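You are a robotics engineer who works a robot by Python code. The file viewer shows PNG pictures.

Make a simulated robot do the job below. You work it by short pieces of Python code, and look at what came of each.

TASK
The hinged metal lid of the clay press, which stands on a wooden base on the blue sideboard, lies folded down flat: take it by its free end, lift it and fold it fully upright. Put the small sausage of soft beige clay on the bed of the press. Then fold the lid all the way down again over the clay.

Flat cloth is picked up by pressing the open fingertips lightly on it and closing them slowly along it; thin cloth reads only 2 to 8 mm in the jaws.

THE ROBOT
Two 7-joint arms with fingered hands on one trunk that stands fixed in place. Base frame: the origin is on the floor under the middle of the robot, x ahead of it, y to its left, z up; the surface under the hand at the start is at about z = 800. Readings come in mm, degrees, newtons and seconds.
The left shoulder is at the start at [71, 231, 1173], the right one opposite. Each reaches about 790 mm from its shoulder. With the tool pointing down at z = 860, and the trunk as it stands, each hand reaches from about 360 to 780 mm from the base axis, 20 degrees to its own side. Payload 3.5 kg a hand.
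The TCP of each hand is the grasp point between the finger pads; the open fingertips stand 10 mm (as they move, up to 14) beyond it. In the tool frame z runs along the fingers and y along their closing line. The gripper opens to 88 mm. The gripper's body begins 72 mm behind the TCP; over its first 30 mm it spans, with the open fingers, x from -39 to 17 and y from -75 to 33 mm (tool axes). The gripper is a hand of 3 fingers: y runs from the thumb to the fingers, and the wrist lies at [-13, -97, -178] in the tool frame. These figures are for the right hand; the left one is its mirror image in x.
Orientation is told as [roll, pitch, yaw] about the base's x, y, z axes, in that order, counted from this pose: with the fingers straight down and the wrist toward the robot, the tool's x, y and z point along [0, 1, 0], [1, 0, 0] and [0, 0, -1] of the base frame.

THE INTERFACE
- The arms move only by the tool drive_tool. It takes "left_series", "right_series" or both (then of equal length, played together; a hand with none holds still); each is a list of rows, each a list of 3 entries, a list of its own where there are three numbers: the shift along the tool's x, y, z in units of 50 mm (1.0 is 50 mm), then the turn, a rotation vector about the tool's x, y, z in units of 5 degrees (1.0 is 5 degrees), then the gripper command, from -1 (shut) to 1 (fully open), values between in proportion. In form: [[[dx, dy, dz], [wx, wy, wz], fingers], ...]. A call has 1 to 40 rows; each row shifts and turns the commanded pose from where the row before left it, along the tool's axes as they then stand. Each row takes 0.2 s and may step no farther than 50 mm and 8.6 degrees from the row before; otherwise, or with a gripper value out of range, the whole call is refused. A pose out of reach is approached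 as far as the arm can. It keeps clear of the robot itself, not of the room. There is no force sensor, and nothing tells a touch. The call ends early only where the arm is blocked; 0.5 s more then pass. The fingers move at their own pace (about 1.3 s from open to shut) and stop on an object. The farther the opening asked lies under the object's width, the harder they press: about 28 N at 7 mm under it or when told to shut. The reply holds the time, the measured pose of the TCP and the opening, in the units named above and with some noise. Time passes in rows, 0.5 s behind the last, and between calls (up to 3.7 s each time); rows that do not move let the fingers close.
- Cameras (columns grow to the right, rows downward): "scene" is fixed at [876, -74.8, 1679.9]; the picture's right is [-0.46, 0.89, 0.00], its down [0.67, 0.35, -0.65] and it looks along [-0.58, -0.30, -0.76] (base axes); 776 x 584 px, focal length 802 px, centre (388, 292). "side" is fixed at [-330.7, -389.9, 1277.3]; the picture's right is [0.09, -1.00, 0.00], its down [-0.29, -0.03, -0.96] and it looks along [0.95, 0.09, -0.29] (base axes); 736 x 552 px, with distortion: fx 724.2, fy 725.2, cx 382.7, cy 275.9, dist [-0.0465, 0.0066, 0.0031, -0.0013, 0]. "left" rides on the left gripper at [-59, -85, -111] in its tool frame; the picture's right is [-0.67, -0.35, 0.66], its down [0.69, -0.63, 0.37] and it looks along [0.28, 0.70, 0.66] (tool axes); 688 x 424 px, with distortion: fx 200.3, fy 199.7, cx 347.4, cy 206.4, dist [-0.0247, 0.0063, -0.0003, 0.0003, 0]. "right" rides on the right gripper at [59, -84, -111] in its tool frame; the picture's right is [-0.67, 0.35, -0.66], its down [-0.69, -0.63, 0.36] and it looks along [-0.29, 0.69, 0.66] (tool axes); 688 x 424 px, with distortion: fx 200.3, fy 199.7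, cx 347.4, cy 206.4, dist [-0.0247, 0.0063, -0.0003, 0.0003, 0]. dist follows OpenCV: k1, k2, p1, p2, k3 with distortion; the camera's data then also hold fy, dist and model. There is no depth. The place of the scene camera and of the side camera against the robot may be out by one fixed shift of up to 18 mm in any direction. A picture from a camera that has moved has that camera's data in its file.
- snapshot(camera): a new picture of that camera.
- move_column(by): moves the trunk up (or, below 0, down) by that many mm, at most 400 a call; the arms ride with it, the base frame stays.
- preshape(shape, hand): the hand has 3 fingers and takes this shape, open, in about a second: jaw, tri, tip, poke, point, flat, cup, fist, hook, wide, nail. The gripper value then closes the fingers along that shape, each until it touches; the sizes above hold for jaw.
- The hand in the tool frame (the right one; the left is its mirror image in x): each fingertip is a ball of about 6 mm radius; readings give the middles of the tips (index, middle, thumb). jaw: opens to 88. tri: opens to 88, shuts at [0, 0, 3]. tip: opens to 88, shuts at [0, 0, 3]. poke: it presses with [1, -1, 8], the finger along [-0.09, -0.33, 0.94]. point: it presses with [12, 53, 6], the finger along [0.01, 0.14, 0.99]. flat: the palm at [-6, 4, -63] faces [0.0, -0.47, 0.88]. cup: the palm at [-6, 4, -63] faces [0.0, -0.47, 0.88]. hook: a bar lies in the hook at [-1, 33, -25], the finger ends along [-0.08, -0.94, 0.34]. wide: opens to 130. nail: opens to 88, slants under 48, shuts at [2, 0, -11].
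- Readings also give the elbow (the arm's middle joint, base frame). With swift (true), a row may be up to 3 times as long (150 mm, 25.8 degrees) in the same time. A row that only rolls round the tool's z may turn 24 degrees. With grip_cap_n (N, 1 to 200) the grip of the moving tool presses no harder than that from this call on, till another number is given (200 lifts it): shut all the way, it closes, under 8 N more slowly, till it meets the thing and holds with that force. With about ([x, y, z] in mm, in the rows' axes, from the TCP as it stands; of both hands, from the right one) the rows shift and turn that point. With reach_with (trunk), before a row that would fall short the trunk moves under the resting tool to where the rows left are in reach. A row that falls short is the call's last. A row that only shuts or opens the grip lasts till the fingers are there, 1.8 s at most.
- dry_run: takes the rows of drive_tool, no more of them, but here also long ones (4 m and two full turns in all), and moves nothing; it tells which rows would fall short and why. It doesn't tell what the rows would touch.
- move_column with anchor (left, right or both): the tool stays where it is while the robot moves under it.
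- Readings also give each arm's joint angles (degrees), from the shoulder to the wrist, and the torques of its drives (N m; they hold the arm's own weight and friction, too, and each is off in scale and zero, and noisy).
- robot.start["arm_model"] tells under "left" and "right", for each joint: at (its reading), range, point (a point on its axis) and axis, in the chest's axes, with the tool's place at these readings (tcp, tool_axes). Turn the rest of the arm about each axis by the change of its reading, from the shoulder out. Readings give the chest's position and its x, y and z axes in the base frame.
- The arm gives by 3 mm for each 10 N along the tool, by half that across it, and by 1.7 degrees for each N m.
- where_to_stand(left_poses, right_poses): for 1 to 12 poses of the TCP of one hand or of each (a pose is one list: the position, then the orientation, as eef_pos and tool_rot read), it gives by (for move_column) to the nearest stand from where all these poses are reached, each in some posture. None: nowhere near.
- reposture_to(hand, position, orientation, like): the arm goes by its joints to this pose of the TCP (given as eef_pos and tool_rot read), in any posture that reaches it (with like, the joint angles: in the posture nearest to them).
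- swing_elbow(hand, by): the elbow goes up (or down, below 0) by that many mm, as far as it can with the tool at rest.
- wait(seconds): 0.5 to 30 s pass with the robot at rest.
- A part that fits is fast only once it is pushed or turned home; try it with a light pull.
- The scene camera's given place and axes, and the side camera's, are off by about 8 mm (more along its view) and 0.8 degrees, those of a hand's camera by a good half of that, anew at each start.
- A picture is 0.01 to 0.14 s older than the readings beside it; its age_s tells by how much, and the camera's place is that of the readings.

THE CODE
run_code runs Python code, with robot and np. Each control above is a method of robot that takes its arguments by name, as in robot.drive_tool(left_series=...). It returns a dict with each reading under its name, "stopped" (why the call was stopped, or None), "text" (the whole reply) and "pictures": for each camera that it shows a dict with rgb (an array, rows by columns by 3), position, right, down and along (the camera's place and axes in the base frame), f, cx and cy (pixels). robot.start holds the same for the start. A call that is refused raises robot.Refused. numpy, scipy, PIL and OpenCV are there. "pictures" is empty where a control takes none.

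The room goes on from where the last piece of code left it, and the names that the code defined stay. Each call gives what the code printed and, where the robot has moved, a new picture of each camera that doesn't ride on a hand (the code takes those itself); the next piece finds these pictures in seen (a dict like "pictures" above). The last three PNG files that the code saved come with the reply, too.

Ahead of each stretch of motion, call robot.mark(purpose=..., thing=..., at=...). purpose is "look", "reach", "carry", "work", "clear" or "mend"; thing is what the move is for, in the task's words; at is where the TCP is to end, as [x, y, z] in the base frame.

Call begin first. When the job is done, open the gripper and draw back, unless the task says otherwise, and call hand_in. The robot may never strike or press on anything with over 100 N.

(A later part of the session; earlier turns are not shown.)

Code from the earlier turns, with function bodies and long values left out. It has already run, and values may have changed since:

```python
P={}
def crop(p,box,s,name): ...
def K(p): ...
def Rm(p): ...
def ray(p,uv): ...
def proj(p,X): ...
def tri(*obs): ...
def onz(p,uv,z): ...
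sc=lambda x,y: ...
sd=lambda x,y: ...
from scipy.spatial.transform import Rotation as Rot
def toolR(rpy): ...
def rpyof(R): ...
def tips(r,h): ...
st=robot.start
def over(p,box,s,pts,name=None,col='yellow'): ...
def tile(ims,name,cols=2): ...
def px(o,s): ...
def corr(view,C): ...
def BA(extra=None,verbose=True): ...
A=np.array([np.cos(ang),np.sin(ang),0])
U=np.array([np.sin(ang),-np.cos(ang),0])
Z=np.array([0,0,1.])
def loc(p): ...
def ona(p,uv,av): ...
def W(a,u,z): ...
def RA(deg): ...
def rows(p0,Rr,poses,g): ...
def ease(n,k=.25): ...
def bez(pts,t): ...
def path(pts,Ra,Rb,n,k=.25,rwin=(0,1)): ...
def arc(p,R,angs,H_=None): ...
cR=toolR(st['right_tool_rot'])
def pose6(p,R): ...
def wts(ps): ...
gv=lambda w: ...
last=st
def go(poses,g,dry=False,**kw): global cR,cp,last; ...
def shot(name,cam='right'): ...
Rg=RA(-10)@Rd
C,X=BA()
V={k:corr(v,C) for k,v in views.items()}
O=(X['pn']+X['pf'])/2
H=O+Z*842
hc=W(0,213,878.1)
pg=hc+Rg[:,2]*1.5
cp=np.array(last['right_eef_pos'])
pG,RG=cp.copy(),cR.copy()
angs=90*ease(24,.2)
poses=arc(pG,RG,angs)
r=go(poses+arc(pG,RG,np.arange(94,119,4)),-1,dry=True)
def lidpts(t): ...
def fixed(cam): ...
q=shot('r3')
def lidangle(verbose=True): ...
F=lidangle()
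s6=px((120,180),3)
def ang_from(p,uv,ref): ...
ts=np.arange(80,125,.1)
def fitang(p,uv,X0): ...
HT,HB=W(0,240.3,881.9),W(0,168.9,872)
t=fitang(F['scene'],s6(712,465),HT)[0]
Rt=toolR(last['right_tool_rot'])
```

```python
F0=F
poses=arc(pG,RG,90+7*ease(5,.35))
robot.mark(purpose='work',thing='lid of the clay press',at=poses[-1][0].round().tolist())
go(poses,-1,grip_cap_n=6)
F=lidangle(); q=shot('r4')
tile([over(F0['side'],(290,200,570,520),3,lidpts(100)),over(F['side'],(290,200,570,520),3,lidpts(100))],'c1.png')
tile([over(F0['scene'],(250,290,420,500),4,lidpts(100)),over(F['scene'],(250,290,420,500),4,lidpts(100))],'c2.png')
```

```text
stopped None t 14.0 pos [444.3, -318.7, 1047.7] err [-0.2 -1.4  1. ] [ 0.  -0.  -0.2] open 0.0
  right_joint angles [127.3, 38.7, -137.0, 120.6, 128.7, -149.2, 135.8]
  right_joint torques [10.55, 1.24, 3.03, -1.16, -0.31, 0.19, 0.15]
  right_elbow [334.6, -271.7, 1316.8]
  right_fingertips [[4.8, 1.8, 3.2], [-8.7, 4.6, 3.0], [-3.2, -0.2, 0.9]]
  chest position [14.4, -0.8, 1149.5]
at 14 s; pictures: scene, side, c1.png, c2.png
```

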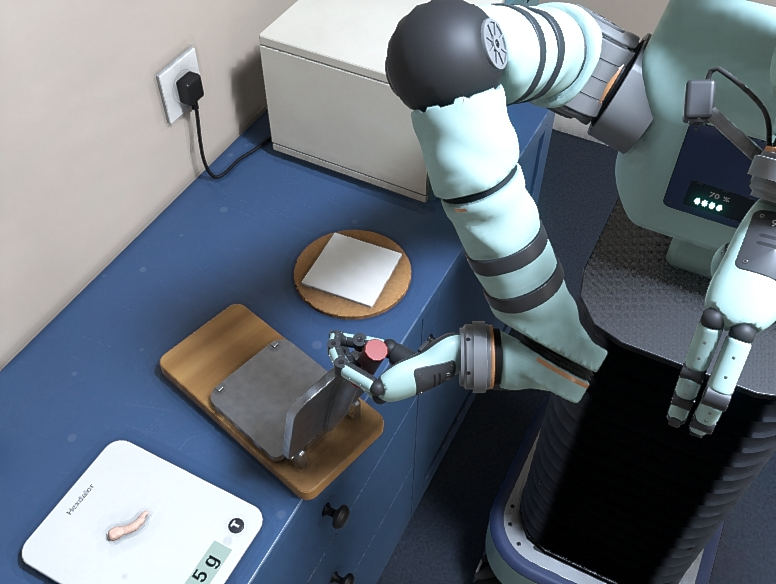

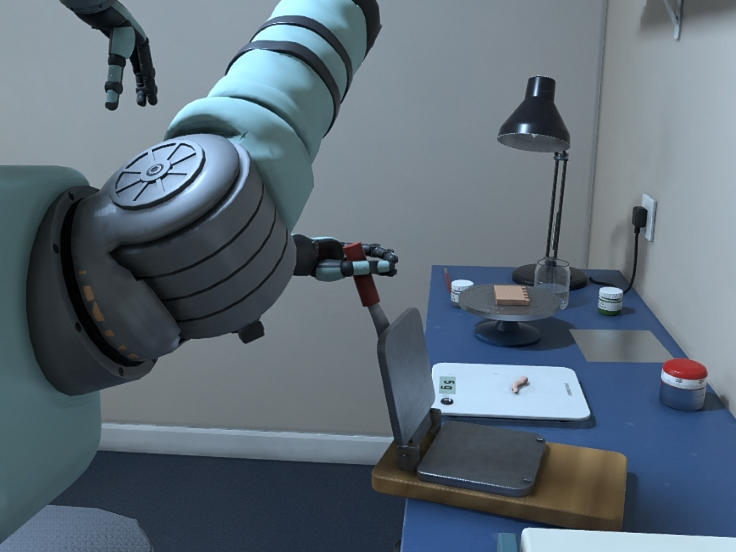

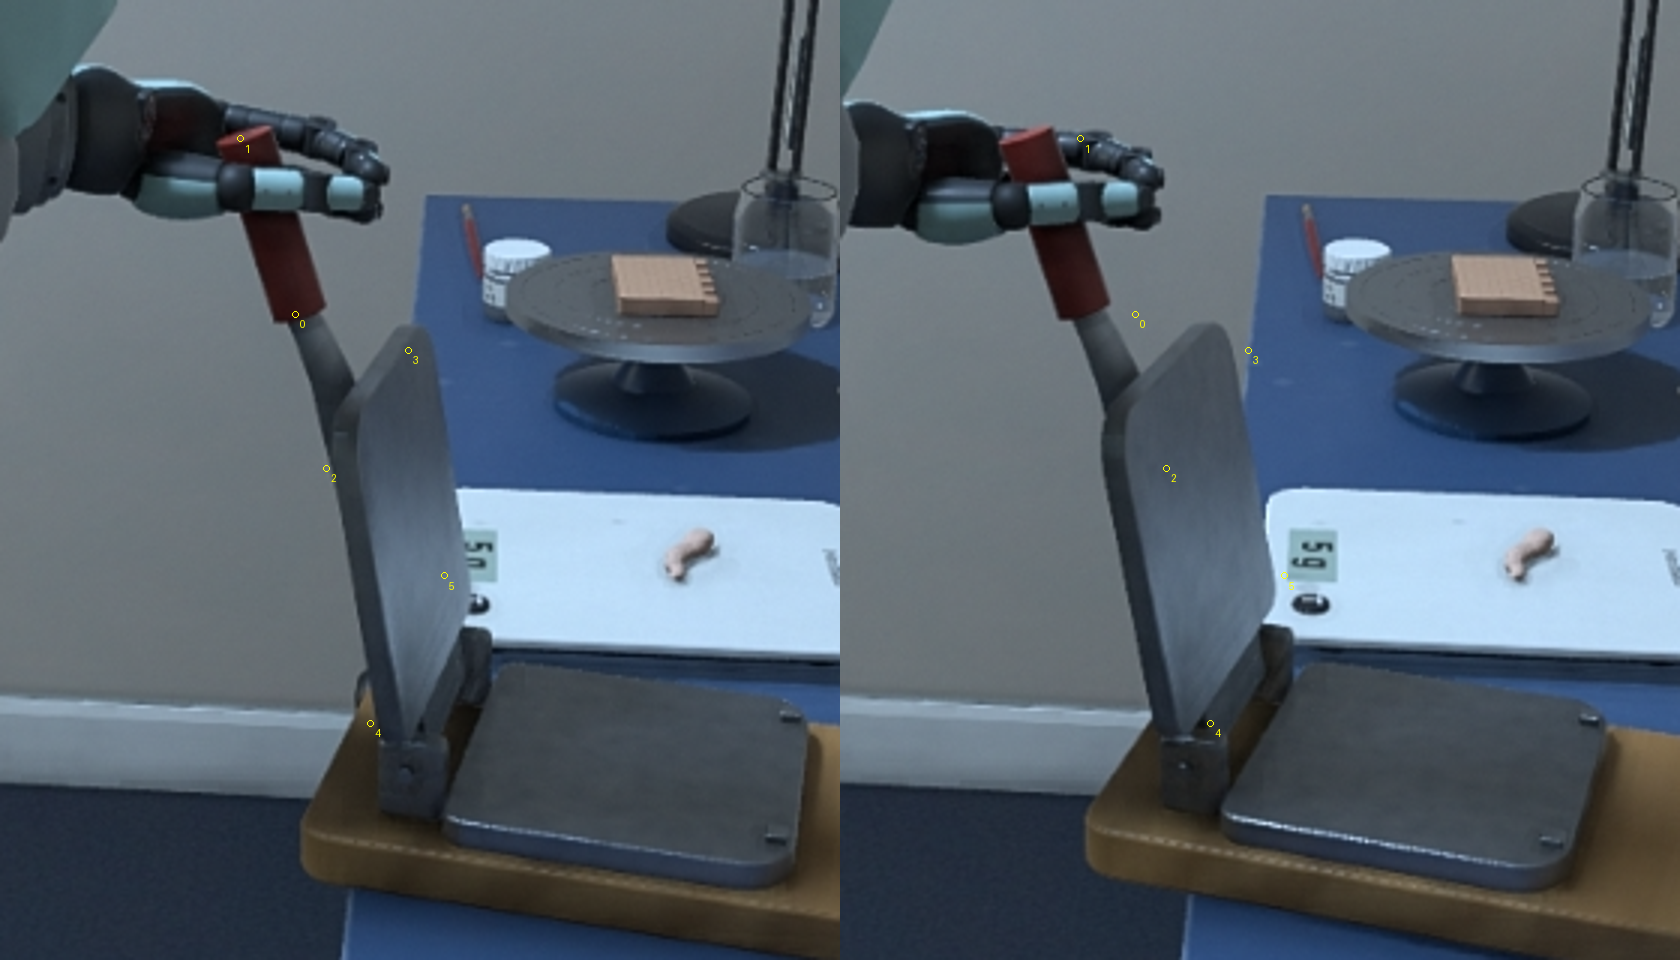

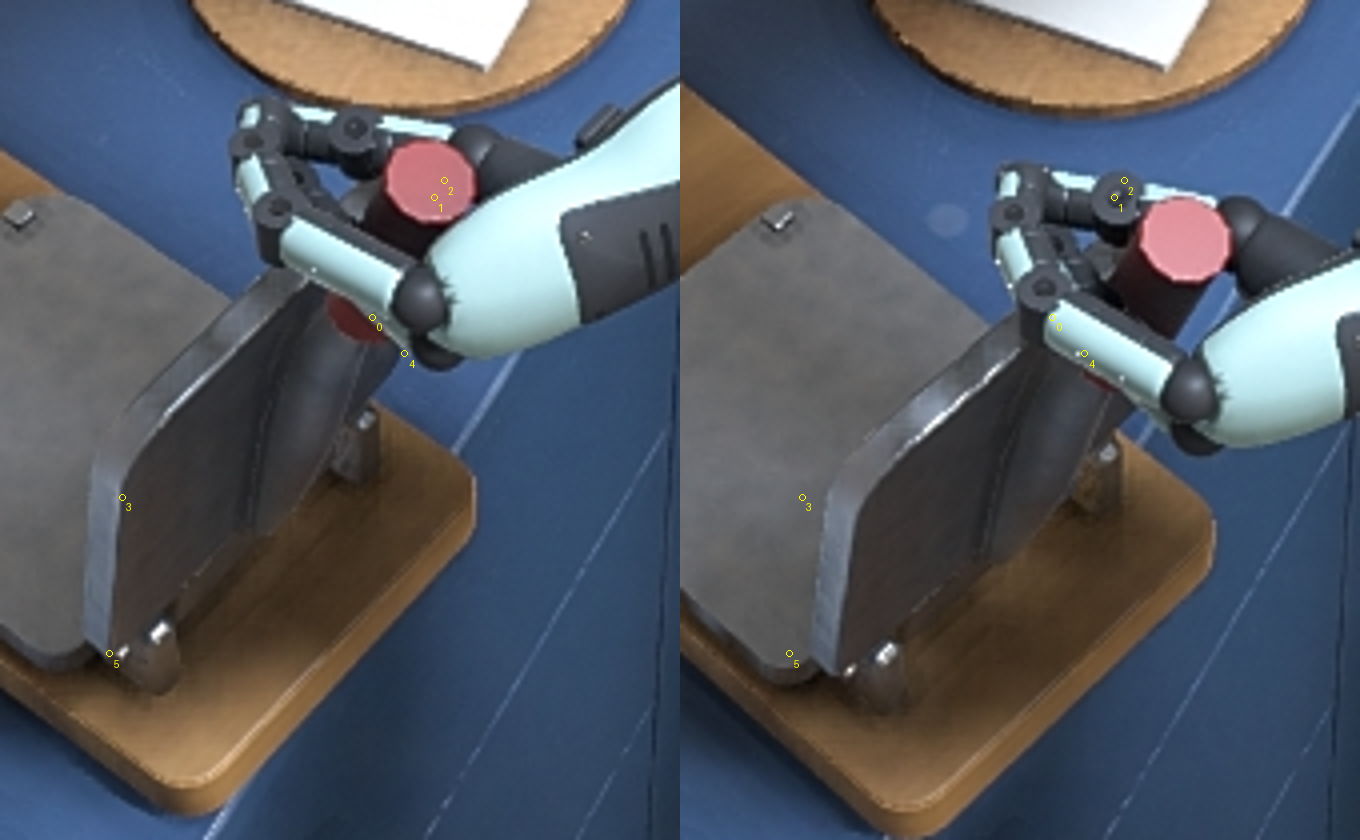

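```python
tile([over(F0['scene'],(130,290,400,510),3,[]),over(F['scene'],(130,290,400,510),3,[]),over(F0['side'],(360,380,660,550),3,[]),over(F['side'],(360,380,660,550),3,[])],'c1.png')
tile([over(V['r3'],(0,0,400,300),2,[]),over(V['r4'],(0,0,400,300),2,[])],'c2.png')
```

```text
at 14 s; pictures: c1.png, c2.png
```

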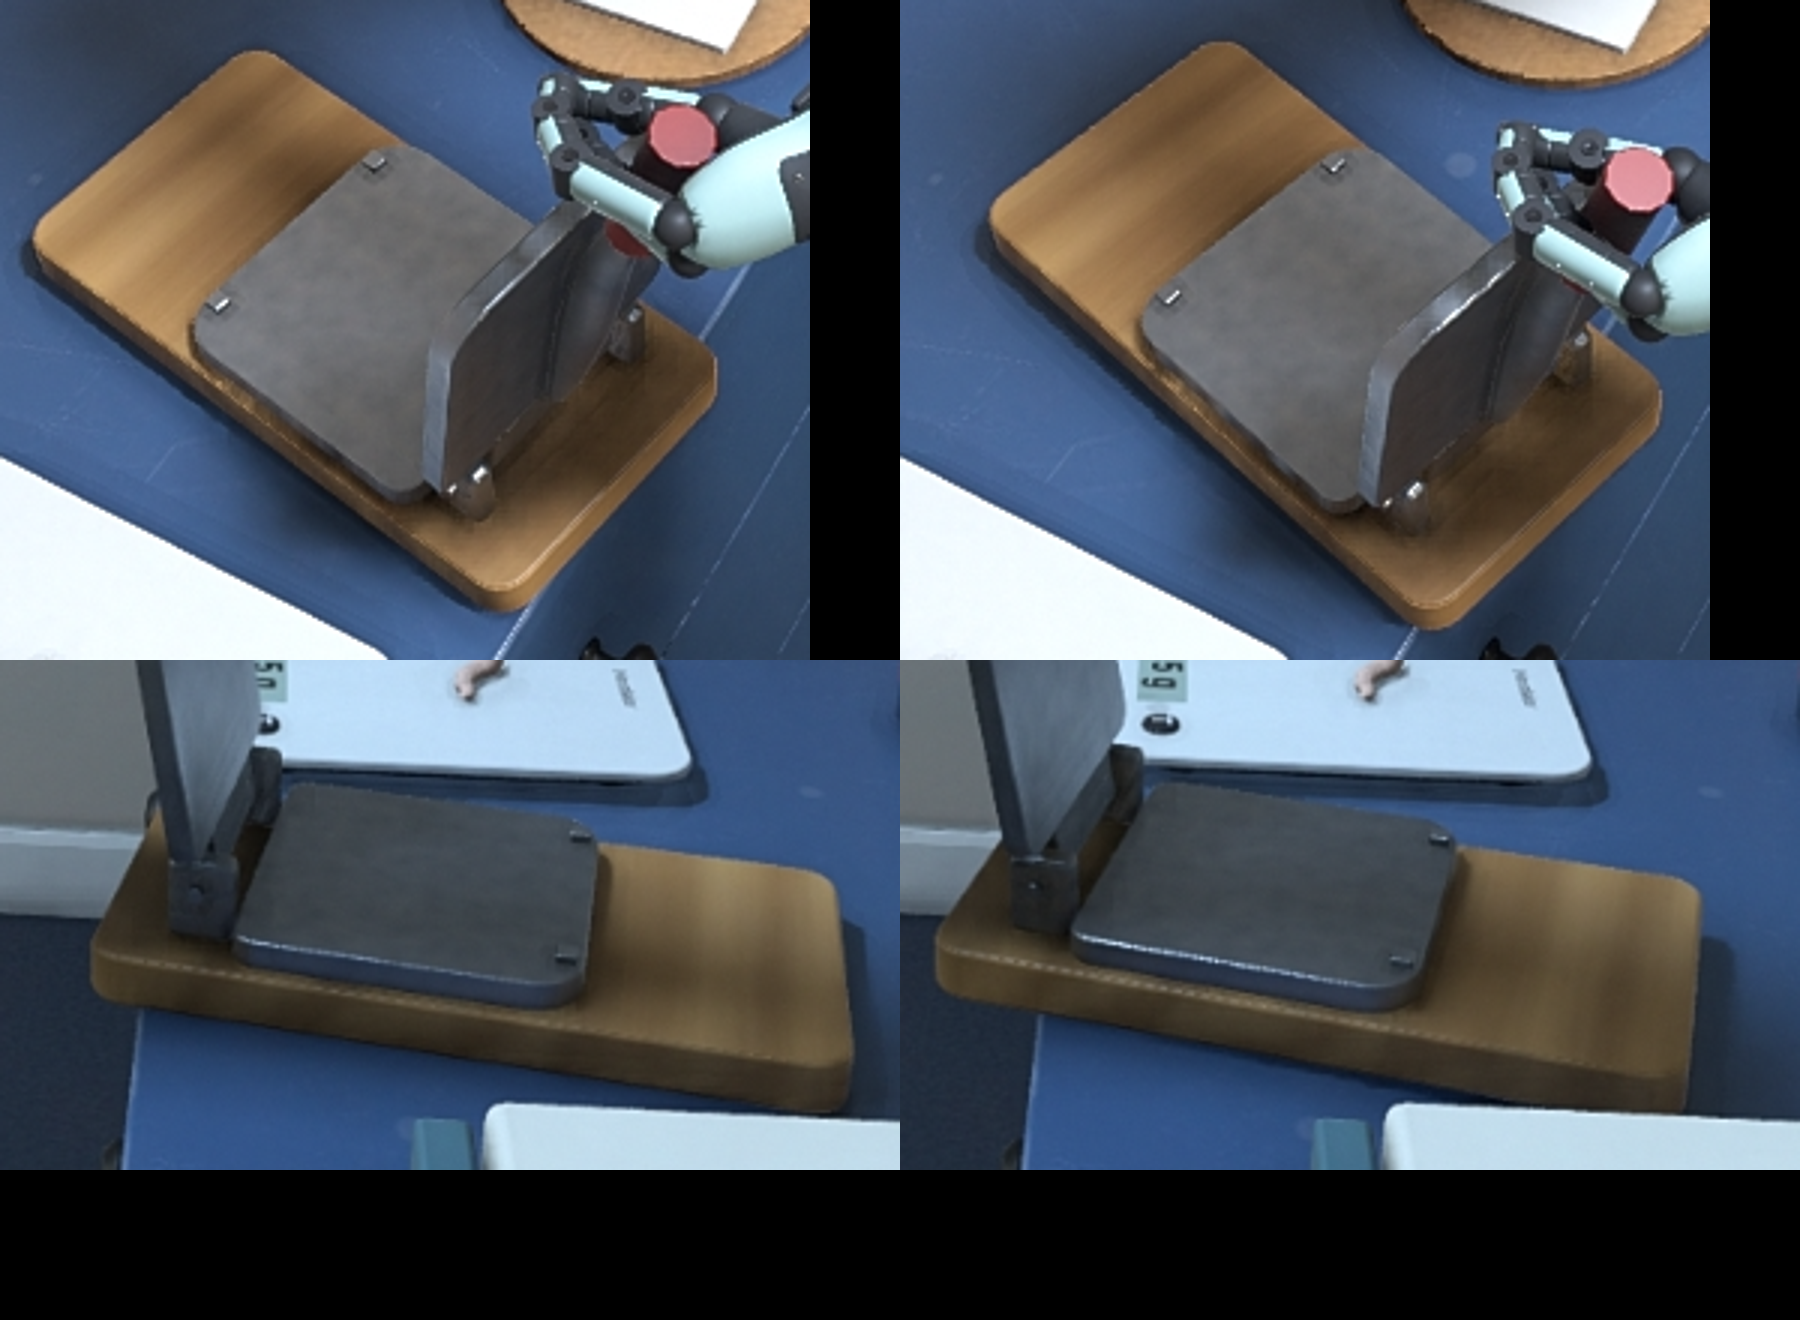

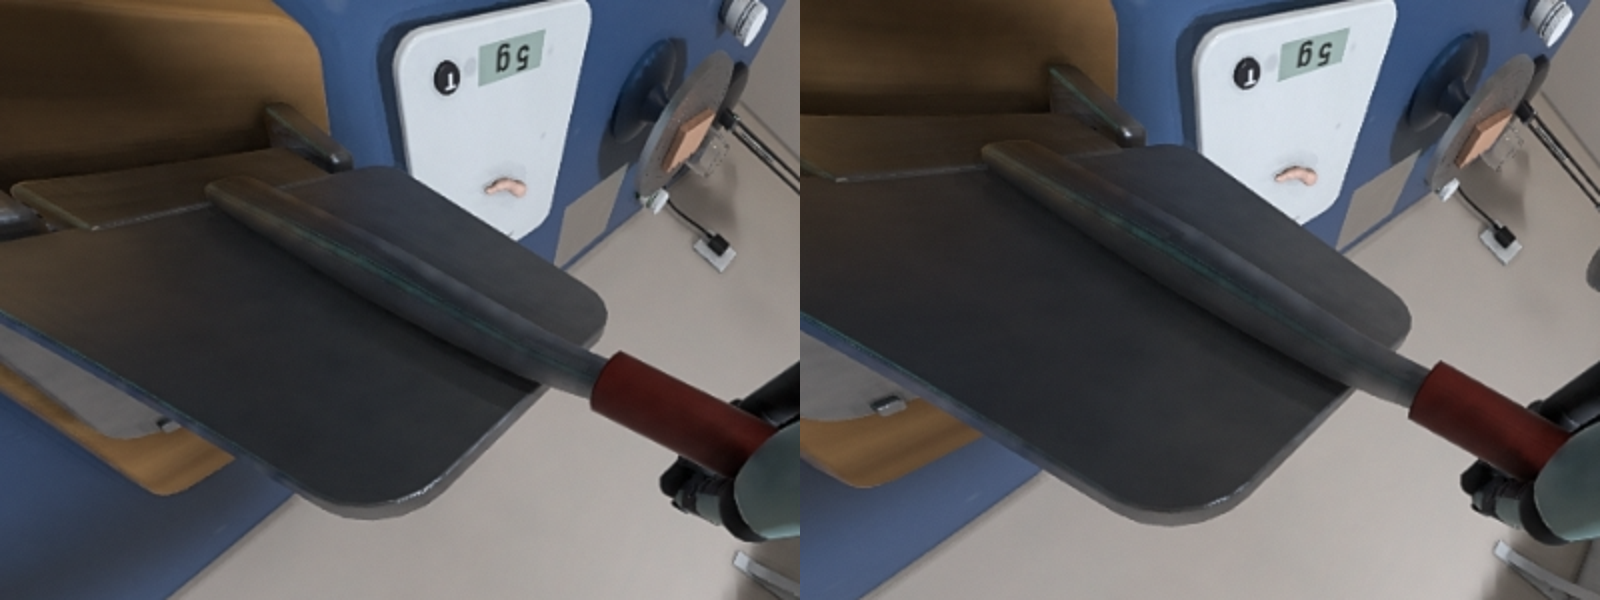

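```python
a=px((130,290),3);b=px((360,380),3);c=px((290,200),3)
pairs={'st_n':((a(374,160),b(567,955-660)),(a(1333-900,163),b(1401-900,958-660))),
'st_f':((a(218,301),b(580,834-660)),(a(1168-900,295),b(1441-900,837-660))),
'ht':((a(683,137),c(245,138)),(a(1639-900,180),c(1026-840,139))),
'pfh':((a(480,473),b(256,750-660)),(a(1414-900,491),b(1119-900,749-660))),
'pnh':((a(633,315),b(176,862-660)),(a(1581-900,341),b(1019-900,858-660)))}
B0=[];B1=[]
for k,(o0,o1) in pairs.items():
    x0=tri((F0['scene'],o0[0]),(F0['side'],o0[1]));x1=tri((F['scene'],o1[0]),(F['side'],o1[1]))
    print(k,x0,loc(x0[0]),x1,(x1[0]-x0[0]).round(1));B0.append(x0[0]);B1.append(x1[0])
B0=np.array(B0);B1=np.array(B1)
Q,rs=Rot.align_vectors(B1-B1.mean(0),B0-B0.mean(0));print(np.degrees(Q.as_rotvec()),rs)
dy=np.degrees(Q.as_rotvec())[2]; Qz=Rot.from_euler('z',dy,degrees=True).as_matrix()
O_old,A_old,U_old=O.copy(),A.copy(),U.copy()
O=B1.mean(0)+Qz@(O-B0.mean(0));O[2]=0;A=Qz@A;U=Qz@U;H=O+842*Z
print(O,O-O_old,np.degrees(np.arctan2(A[1],A[0])), 'base centre shift',W(0,105,0)-(O_old+105*U_old))
print('edge',onz(F['scene'],(420,318),798.5),onz(F['scene'],(255,571),798.5),onz(F['side'],(404,540),798.5))
bed=[W(sa*65,u,831) for sa in(-1,1) for u in(14,144)]+[W(0,79,831)]
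tile([over(F['scene'],(130,290,400,510),3,lidpts(99.5)+bed),over(F['side'],(340,220,640,550),3,lidpts(99.5)+bed)],'c1.png')
```

```text
st_n (array([ 362.8, -504.7,  835.5]), [0.4, 0.4]) [-46.  138.7 835.5] (array([ 354.1, -479.6,  838.4]), [0.3, 0.3]) [-8.7 25.1  2.9]
st_f (array([ 453.9, -521.2,  835.5]), [0.1, 0.1]) [ 46.6 137.7 835.5] (array([ 443.4, -503.6,  838.8]), [0.6, 0.6]) [-10.5  17.6   3.3]
ht (array([ 446.7, -299.9, 1072.8]), [0.3, 0.3]) [  -2.3  -78.3 1072.8] (array([ 451.9, -276.9, 1070.5]), [0.6, 0.6]) [ 5.2 23.  -2.3]
pfh (array([ 479.8, -382.9,  851.6]), [6.0, 6.0]) [ 45.9  -3.  851.6] (array([ 480.3, -367.4,  851.1]), [6.0, 6.0]) [ 0.5 15.5 -0.5]
pnh (array([ 389.3, -359.6,  851.3]), [0.2, 0.2]) [-47.4  -8.8 851.3] (array([ 391. , -337.1,  850.7]), [0.4, 0.4]) [ 1.7 22.5 -0.6]
[-1.37663047 -0.25665778 -4.36102319] 1.3264921186445535
[ 434.54901129 -357.13745671    0.        ] [ 0.39106823 20.05209185  0.        ] -15.261023193910564 base centre shift [-7.39167699 21.86040306  0.        ]
edge [ 198.3 -342.   798.5] [ 605.6 -348.8  798.5] [ 290.3 -350.4  798.5]
at 14 s; pictures: c1.png
```

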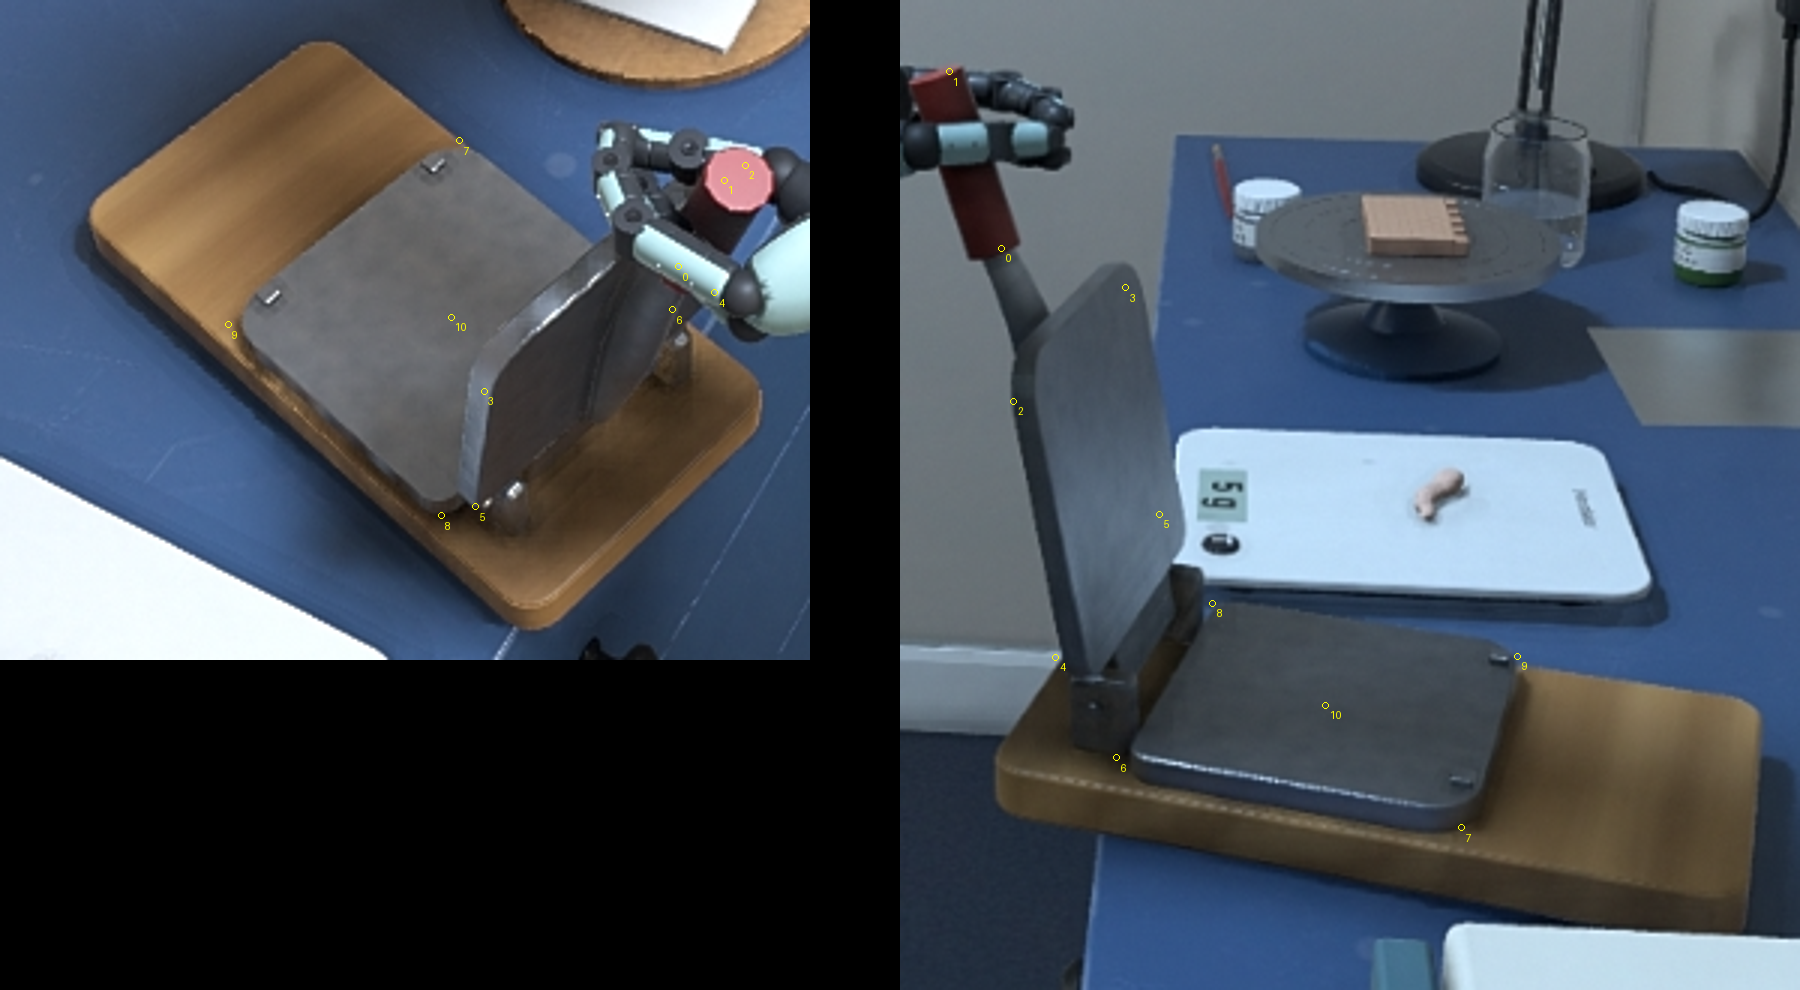

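```python
print('bracket bottom',tri((V['side'],(677,38)),(V['right'],(513,149)),(V['r3'],(368,278))))
print('bracket bottom',tri((V['side'],(677,38)),(V['right'],(513,149))))
print('bracket tip',tri((V['right'],(571,60)),(V['r3'],(447,312))))
print('shelf corner',tri((V['right'],(553,40)),(V['r3'],(481,177))))
def onx(p,uv,x): o,v=ray(p,uv);return (o+v*(x-o[0])/v[0]).round(1)
print('oven top',onx(V['scene'],(432,92),-13),onx(V['scene'],(262,35),-5))
M=st['arm_model']['right']
def chest(r): return np.array(r['chest position']),np.array(r['chest axes']).T
def FK(q,ch):
    R=np.eye(3);t=np.zeros(3);pts=[];axs=[]
    for i in range(7):
        p=R@np.array(M['point'][i])+t;ax=R@np.array(M['axis'][i]);ax/=np.linalg.norm(ax)
        pts.append(p);axs.append(ax)
        Q=Rot.from_rotvec(ax*np.radians(q[i]-M['at'][i])).as_matrix()
        R=Q@R;t=Q@(t-p)+p
    c,Rc=ch
    return c+Rc@(R@np.array(M['tcp'])+t),Rc@R@np.array(M['tool_axes']).T,np.array(pts)@Rc.T+c,np.array(axs)@Rc.T
p,R,pts,_=FK(last['right_joint angles'],chest(last));print(p,last['right_eef_pos'],pts.round())
Rt=toolR(last['right_tool_rot']);print(Rt.round(2))
for u_,z_ in((169,872),(213,878.1),(240.3,881.9)):
    print(Rt.T@(H+RA(101)@(W(0,u_,z_)-H)-last['right_eef_pos']))
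# clay outline
crop(P['scene'],(95,495,165,555),14,'c1.png')
```

```text
bracket bottom (array([ 576.7, -616.3, 1293.3]), [37.4, 87.0, 65.0])
bracket bottom (array([1052. , -789.6, 1321.8]), [2.5, 2.5])
bracket tip (array([ 531.7, -474.5, 1366.8]), [30.6, 30.6])
shelf corner (array([1186.2, -594.6, 1515.8]), [1.1, 1.1])
oven top [ -13.  -434.2 1011.1] [  -5.  -705.7 1025. ]
[ 441.20322908 -316.79693683 1051.16192199] [444.3, -318.7, 1047.7] [[  51. -172. 1145.]
 [  71. -230. 1173.]
 [ 146. -247. 1222.]
 [ 335. -272. 1316.]
 [ 369. -223. 1240.]
 [ 380. -125. 1073.]
 [ 404. -174. 1071.]]
[[ 0.01  0.98 -0.19]
 [ 0.05 -0.19 -0.98]
 [-1.    0.   -0.05]]
[ 46.61498583   2.3080927  -19.52435429]
[  5.39571317   3.3517572  -36.04985961]
[-20.17529016   4.00038816 -46.31792011]
at 14 s; pictures: c1.png
```

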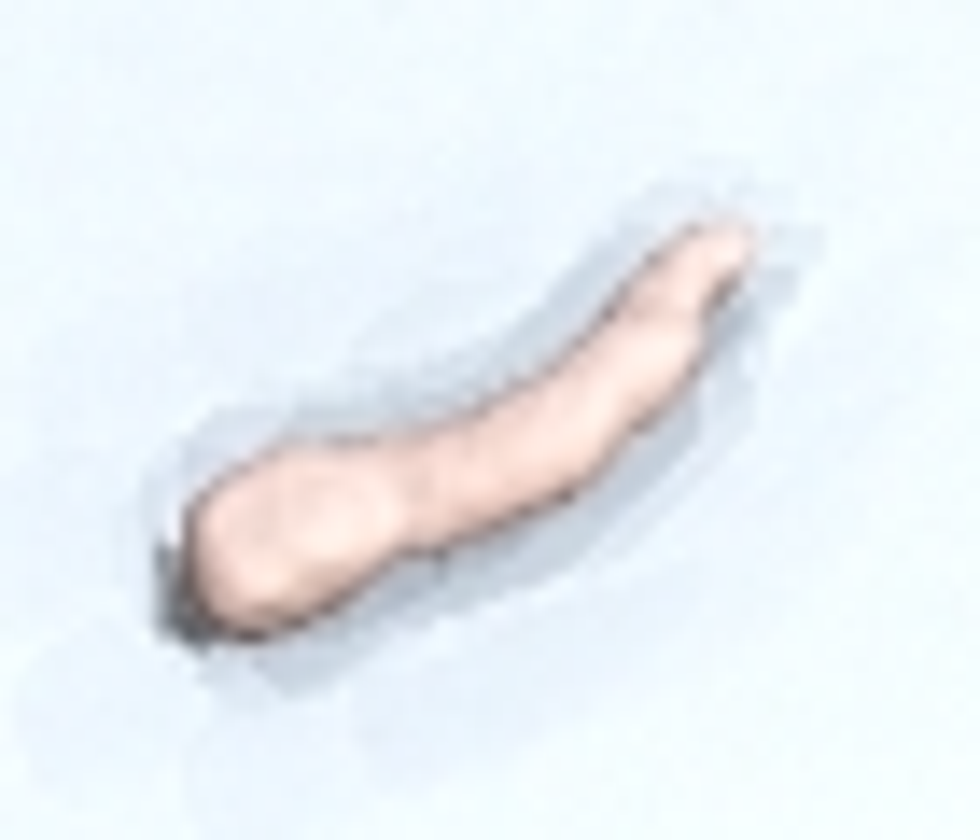

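```python
def ony(p,uv,y): o,v=ray(p,uv);return (o+v*(y-o[1])/v[1]).round(1)
print('r3 bracket',ony(V['r3'],(368,278),-790))
a=px((95,495),14)
CL=np.array([onz(V['scene'],a(*uv),822.3) for uv in[(200,580),(290,540),(430,495),(550,440),(650,355),(725,250)]])
print(CL,np.degrees(np.arctan2(*(-np.diff(CL,axis=0))[:,[1,0]].T)).round())
def obstacles(t):
    L=[W(a_,u_,842) for a_ in np.linspace(-65,65,9) for u_ in np.linspace(14,144,9)]
    L+=[W(0,u_,872+(u_-169)*.139) for u_ in np.linspace(140,240,11)]
    return np.array([H+RA(t)@(p-H) for p in L]),np.array([5]*81+[11]*11)
def handsph(w):
    S_=[((5,w/2+6,2),7),((-9,w/2+6,2),7),((0,-w/2-6,1),7),((12,w/2+18,-25),9),((-16,w/2+18,-25),9),((0,-w/2-10,-25),9),((0,30,-60),18),((0,-30,-60),16),((-3,0,-90),28),((-8,-35,-115),42),((59,-84,-111),24),((-13,-70,-150),42),((-13,-97,-178),50)]
    return np.array([s[0] for s in S_],float),np.array([s[1] for s in S_])
def clear(p,R,w,t=99.5):
    ob,orad=obstacles(t);hs,hr=handsph(w);hw=p+hs@R.T
    dd=np.linalg.norm(hw[:,None]-ob[None],axis=2)-hr[:,None]-orad[None]
    return round(float(dd.min())),int(dd.min(1).argmin())
def armclear(r,t=99.5):
    _,_,pts,_=FK(r['right_joint angles'],chest(r)); ob,orad=obstacles(t)
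    out=[]
    for p0,p1,rad in((pts[1],pts[3],55),(pts[3],pts[5],48)):
        s=np.linspace(0,1,20)[:,None];c=p0*(1-s)+p1*s
        out.append(round(float((np.linalg.norm(c[:,None]-ob[None],axis=2)-orad[None]).min()-rad)))
    return out,pts[[1,3,5]].round()
cp=np.array(last['right_eef_pos'])
hdir=RA(99.5)@(U*np.cos(np.radians(8))+Z*np.sin(np.radians(8)))
p_e=cp+cR[:,2]*6+Z*1
p_u=p_e+hdir*60
for P2,yaw in(([560,-490,1090],40),([560,-490,1090],55),([540,-480,1090],55),([590,-490,1085],30)):
    R2=toolR([0,0,yaw])
    rel=[(cp+(p_e-cp)*s,cR) for s in(.4,.8,1,1,1)]
    fly=path([p_e,p_e+hdir*150,np.array([500,-380,1190]),P2],cR,R2,26,k=.2,rwin=(.15,1))
    print(P2,yaw,[clear(p,R,60)[0] for p,R in fly])
    go(rel+fly,gv(60),dry=True)
```

```text
r3 bracket [ 600.4 -790.  1319.8]
[[ 653.2 -506.5  822.3]
 [ 647.3 -502.3  822.3]
 [ 639.3 -494.9  822.3]
 [ 631.3 -489.4  822.3]
 [ 621.9 -486.9  822.3]
 [ 612.  -487.2  822.3]] [-35. -43. -35. -15.   2.]
[560, -490, 1090] 40 [5, 5, 5, 6, 11, 21, 36, 51, 64, 78, 90, 100, 106, 110, 116, 123, 132, 142, 152, 153, 154, 156, 158, 159, 160, 161]
every row is in reach
right fingertips at the last pose, as now bent (base frame): [[558.0, -484.0, 1086.0], [568.0, -494.0, 1086.0], [561.0, -492.0, 1088.0]]
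[560, -490, 1090] 55 [5, 5, 5, 6, 11, 21, 35, 49, 62, 74, 85, 95, 103, 111, 118, 125, 132, 140, 147, 147, 148, 150, 151, 153, 153, 154]
every row is in reach
right fingertips at the last pose, as now bent (base frame): [[557.0, -485.0, 1087.0], [569.0, -491.0, 1087.0], [562.0, -491.0, 1089.0]]
[540, -480, 1090] 55 [5, 5, 5, 5, 10, 19, 32, 45, 57, 69, 80, 90, 97, 104, 110, 116, 122, 128, 135, 140, 139, 139, 139, 139, 139, 139]
every row is in reach
right fingertips at the last pose, as now bent (base frame): [[536.0, -475.0, 1086.0], [549.0, -481.0, 1086.0], [542.0, -481.0, 1088.0]]
[590, -490, 1085] 30 [5, 5, 5, 6, 12, 24, 39, 55, 69, 82, 92, 94, 97, 100, 104, 111, 118, 128, 139, 151, 165, 171, 175, 177, 179, 179]
every row is in reach
right fingertips at the last pose, as now bent (base frame): [[589.0, -484.0, 1081.0], [598.0, -495.0, 1082.0], [591.0, -492.0, 1084.0]]
at 14 s; pictures: scene, side
```

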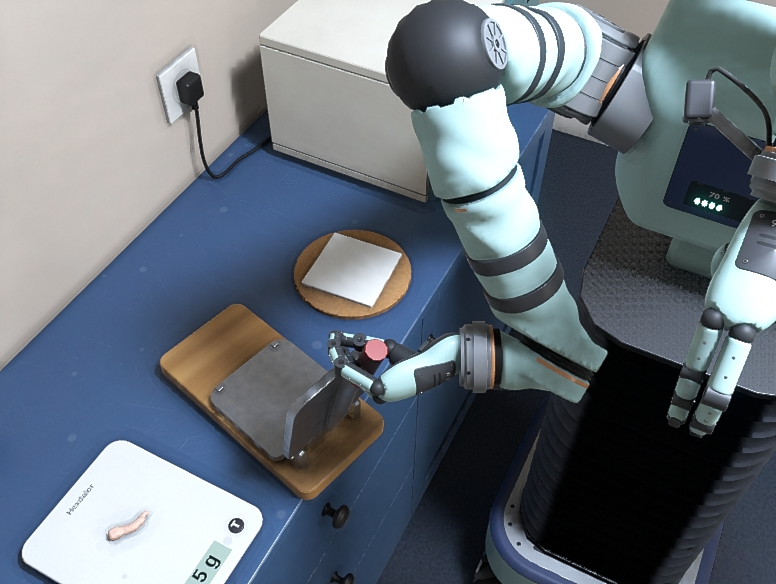

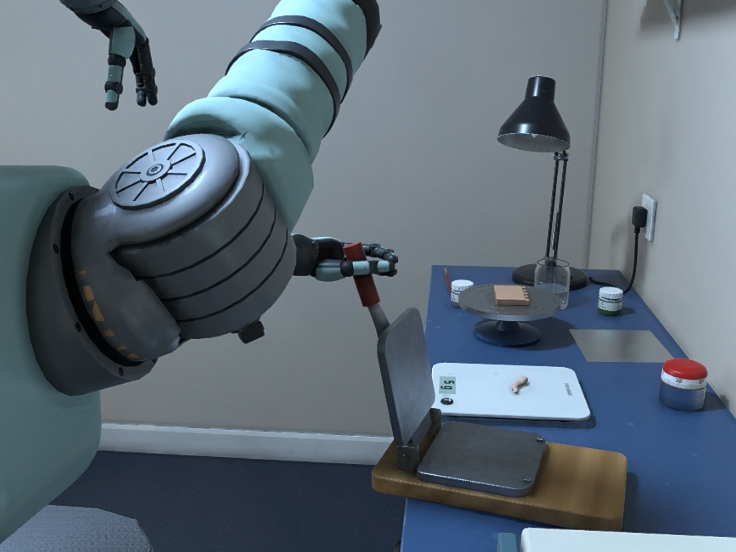

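```python
robot.mark(purpose='clear',thing='lid of the clay press',at=p_e.round().tolist())
rel=[(cp+(p_e-cp)*s,cR) for s in(.3,.7,.95,1)]
go(rel,[-1,gv(15),gv(40),gv(60)],grip_cap_n=200)
F1=F;F=lidangle()
tile([over(F['scene'],(130,290,400,510),3,lidpts(99.5)+bed),over(F['side'],(340,220,640,550),3,lidpts(99.5)+bed)],'c1.png')
```

```text
stopped None t 16.5 pos [442.6, -323.7, 1048.4] err [-0.6  0.9  0. ] [-0.1  0.1 -0.1] open 58.8
  right_joint angles [127.4, 39.3, -137.7, 121.3, 128.0, -149.0, 135.9]
  right_joint torques [11.83, 2.43, 2.3, -1.3, -0.15, -0.32, 0.04]
  right_elbow [333.0, -274.0, 1317.0]
  right_fingertips [[4.7, 36.1, 3.9], [-10.5, 35.6, 4.1], [0.4, -36.9, 1.6]]
  chest position [15.2, 0.1, 1149.4]
at 17 s; pictures: scene, side, c1.png
```

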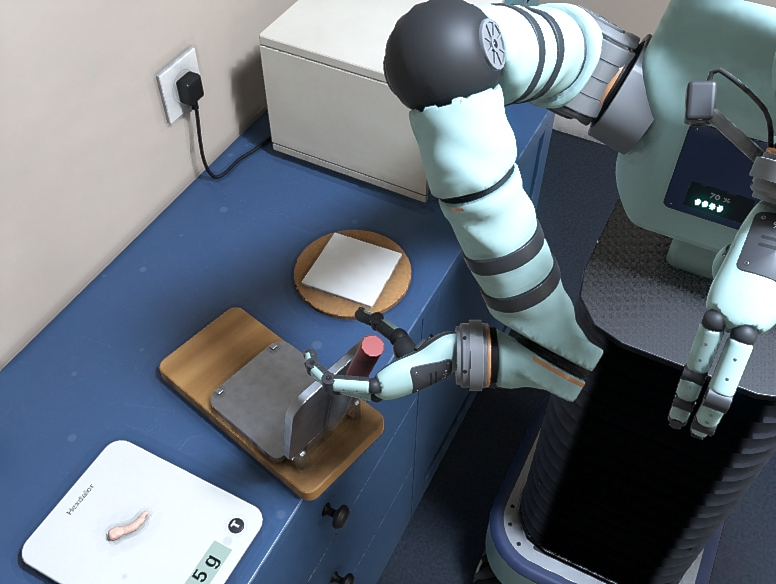

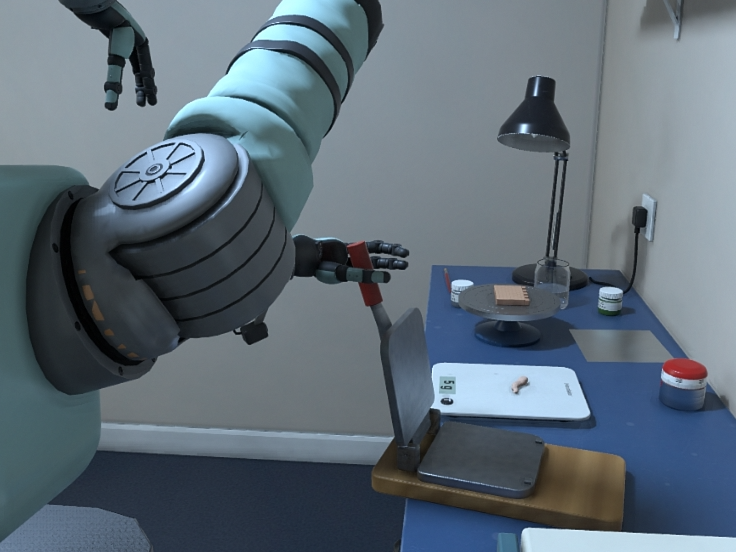

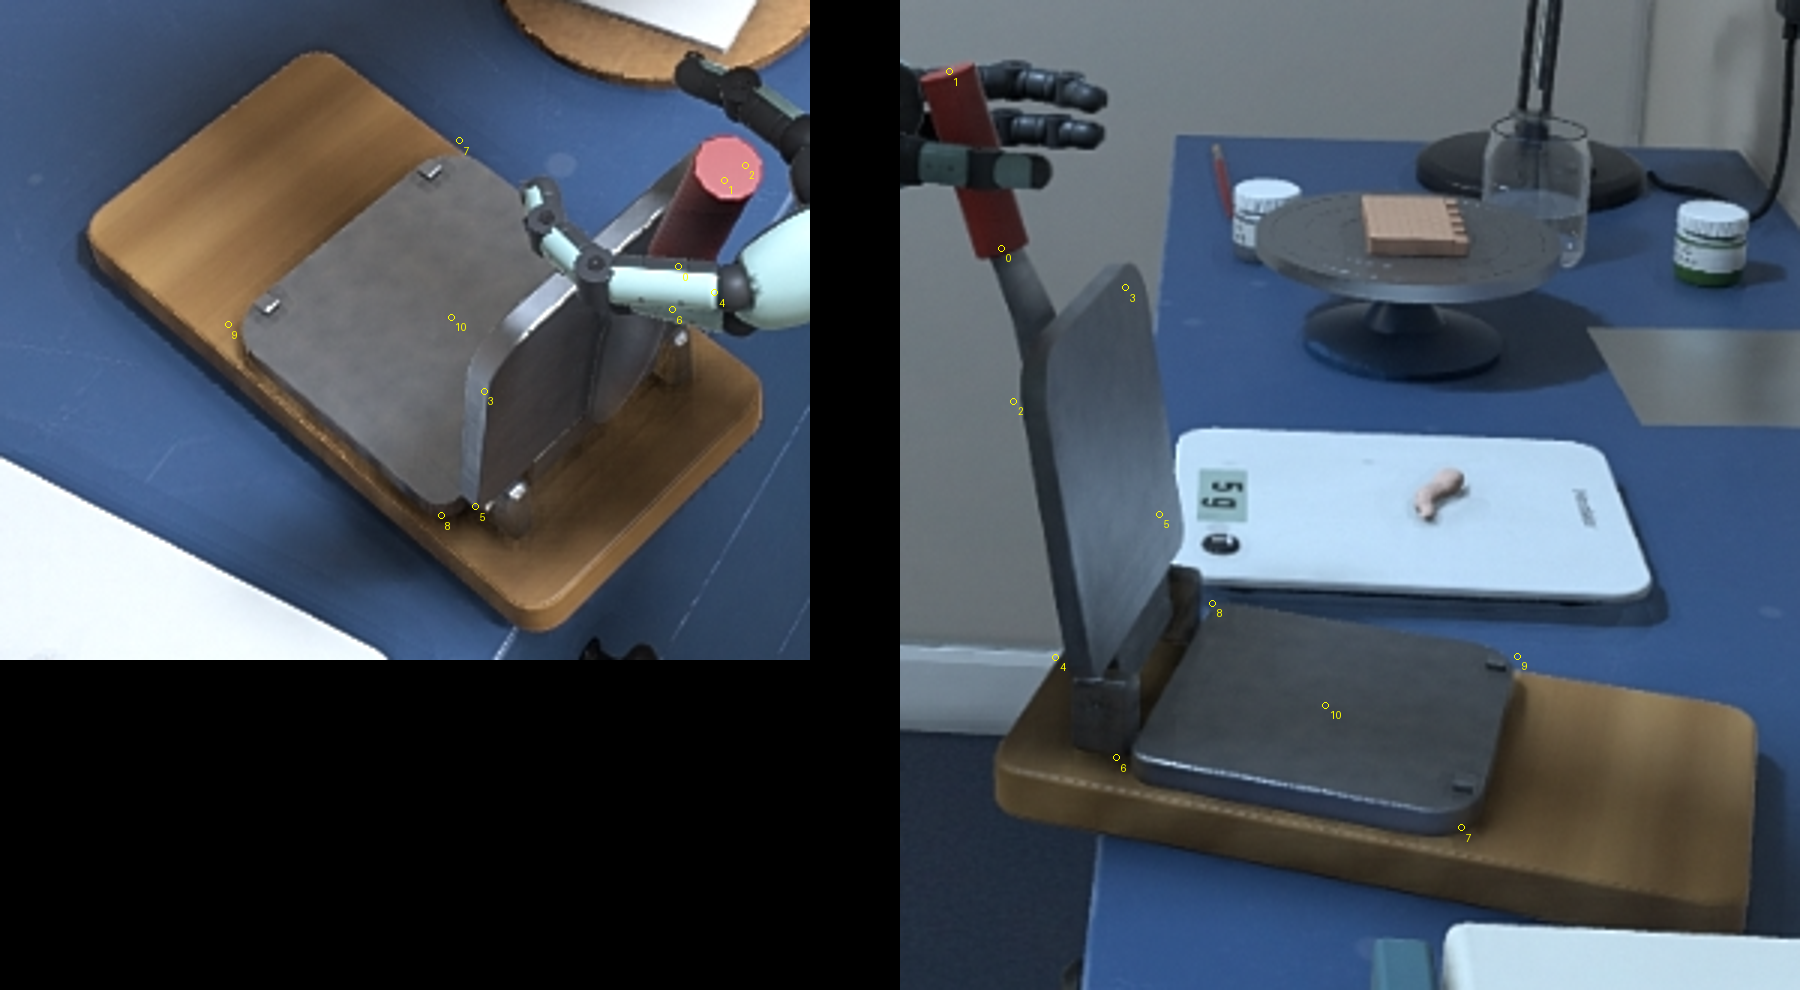

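```python
P2=np.array([565,-490,1085.]);R2=toolR([0,0,50])
fly=path([cp,cp+hdir*140,np.array([500,-390,1165]),P2],cR,R2,24,k=.2,rwin=(.15,1))
gs=np.interp(np.arange(24),[0,9,20],[gv(60),gv(60),gv(34)])
print([clear(p,R,60)[0] for p,R in fly])
r=go(fly,gs,dry=True)
if 'every row' in r['text']:
    robot.mark(purpose='reach',thing='small sausage of soft beige clay',at=[638,-494,826])
    go(fly,gs); print(armclear(last))
    print(wts([[638,-494,826,0,0,50]]),wts([[638,-494,826,0,0,50],[638,-494,870,0,0,50],list(W(0,79,840))+[0,0,50]]))
    q=shot('r5'); over(q,(0,0,688,424),2,list(CL)+bed,'c1.png')
```

```text
[5, 5, 5, 6, 14, 26, 40, 55, 69, 80, 89, 96, 102, 111, 122, 135, 140, 142, 145, 148, 151, 153, 155, 155]
every row is in reach
right fingertips at the last pose, as now bent (base frame): [[584.0, -459.0, 1080.0], [595.0, -468.0, 1081.0], [541.0, -518.0, 1082.0]]
stopped None t 21.8 pos [564.5, -490.9, 1084.4] err [-0.5 -0.9 -0.6] [ 0.   0.4 -0.1] open 35.6
  right_joint angles [93.1, 82.2, -80.9, 48.6, 163.5, -95.2, -35.2]
  right_joint torques [11.09, 4.66, 4.53, -0.64, 0.25, 0.32, 0.05]
  right_elbow [239.6, -477.4, 1226.9]
  right_fingertips [[4.4, 23.4, 3.2], [-9.0, 21.9, 3.5], [-0.3, -23.9, 1.8]]
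  chest position [15.7, -2.0, 1147.8]
([245, 251], array([[  75., -235., 1160.],
       [ 239., -480., 1227.],
       [ 509., -571., 1265.]]))
by: -200.0 by: -200.0
at 22 s; pictures: scene, side, c1.png
```

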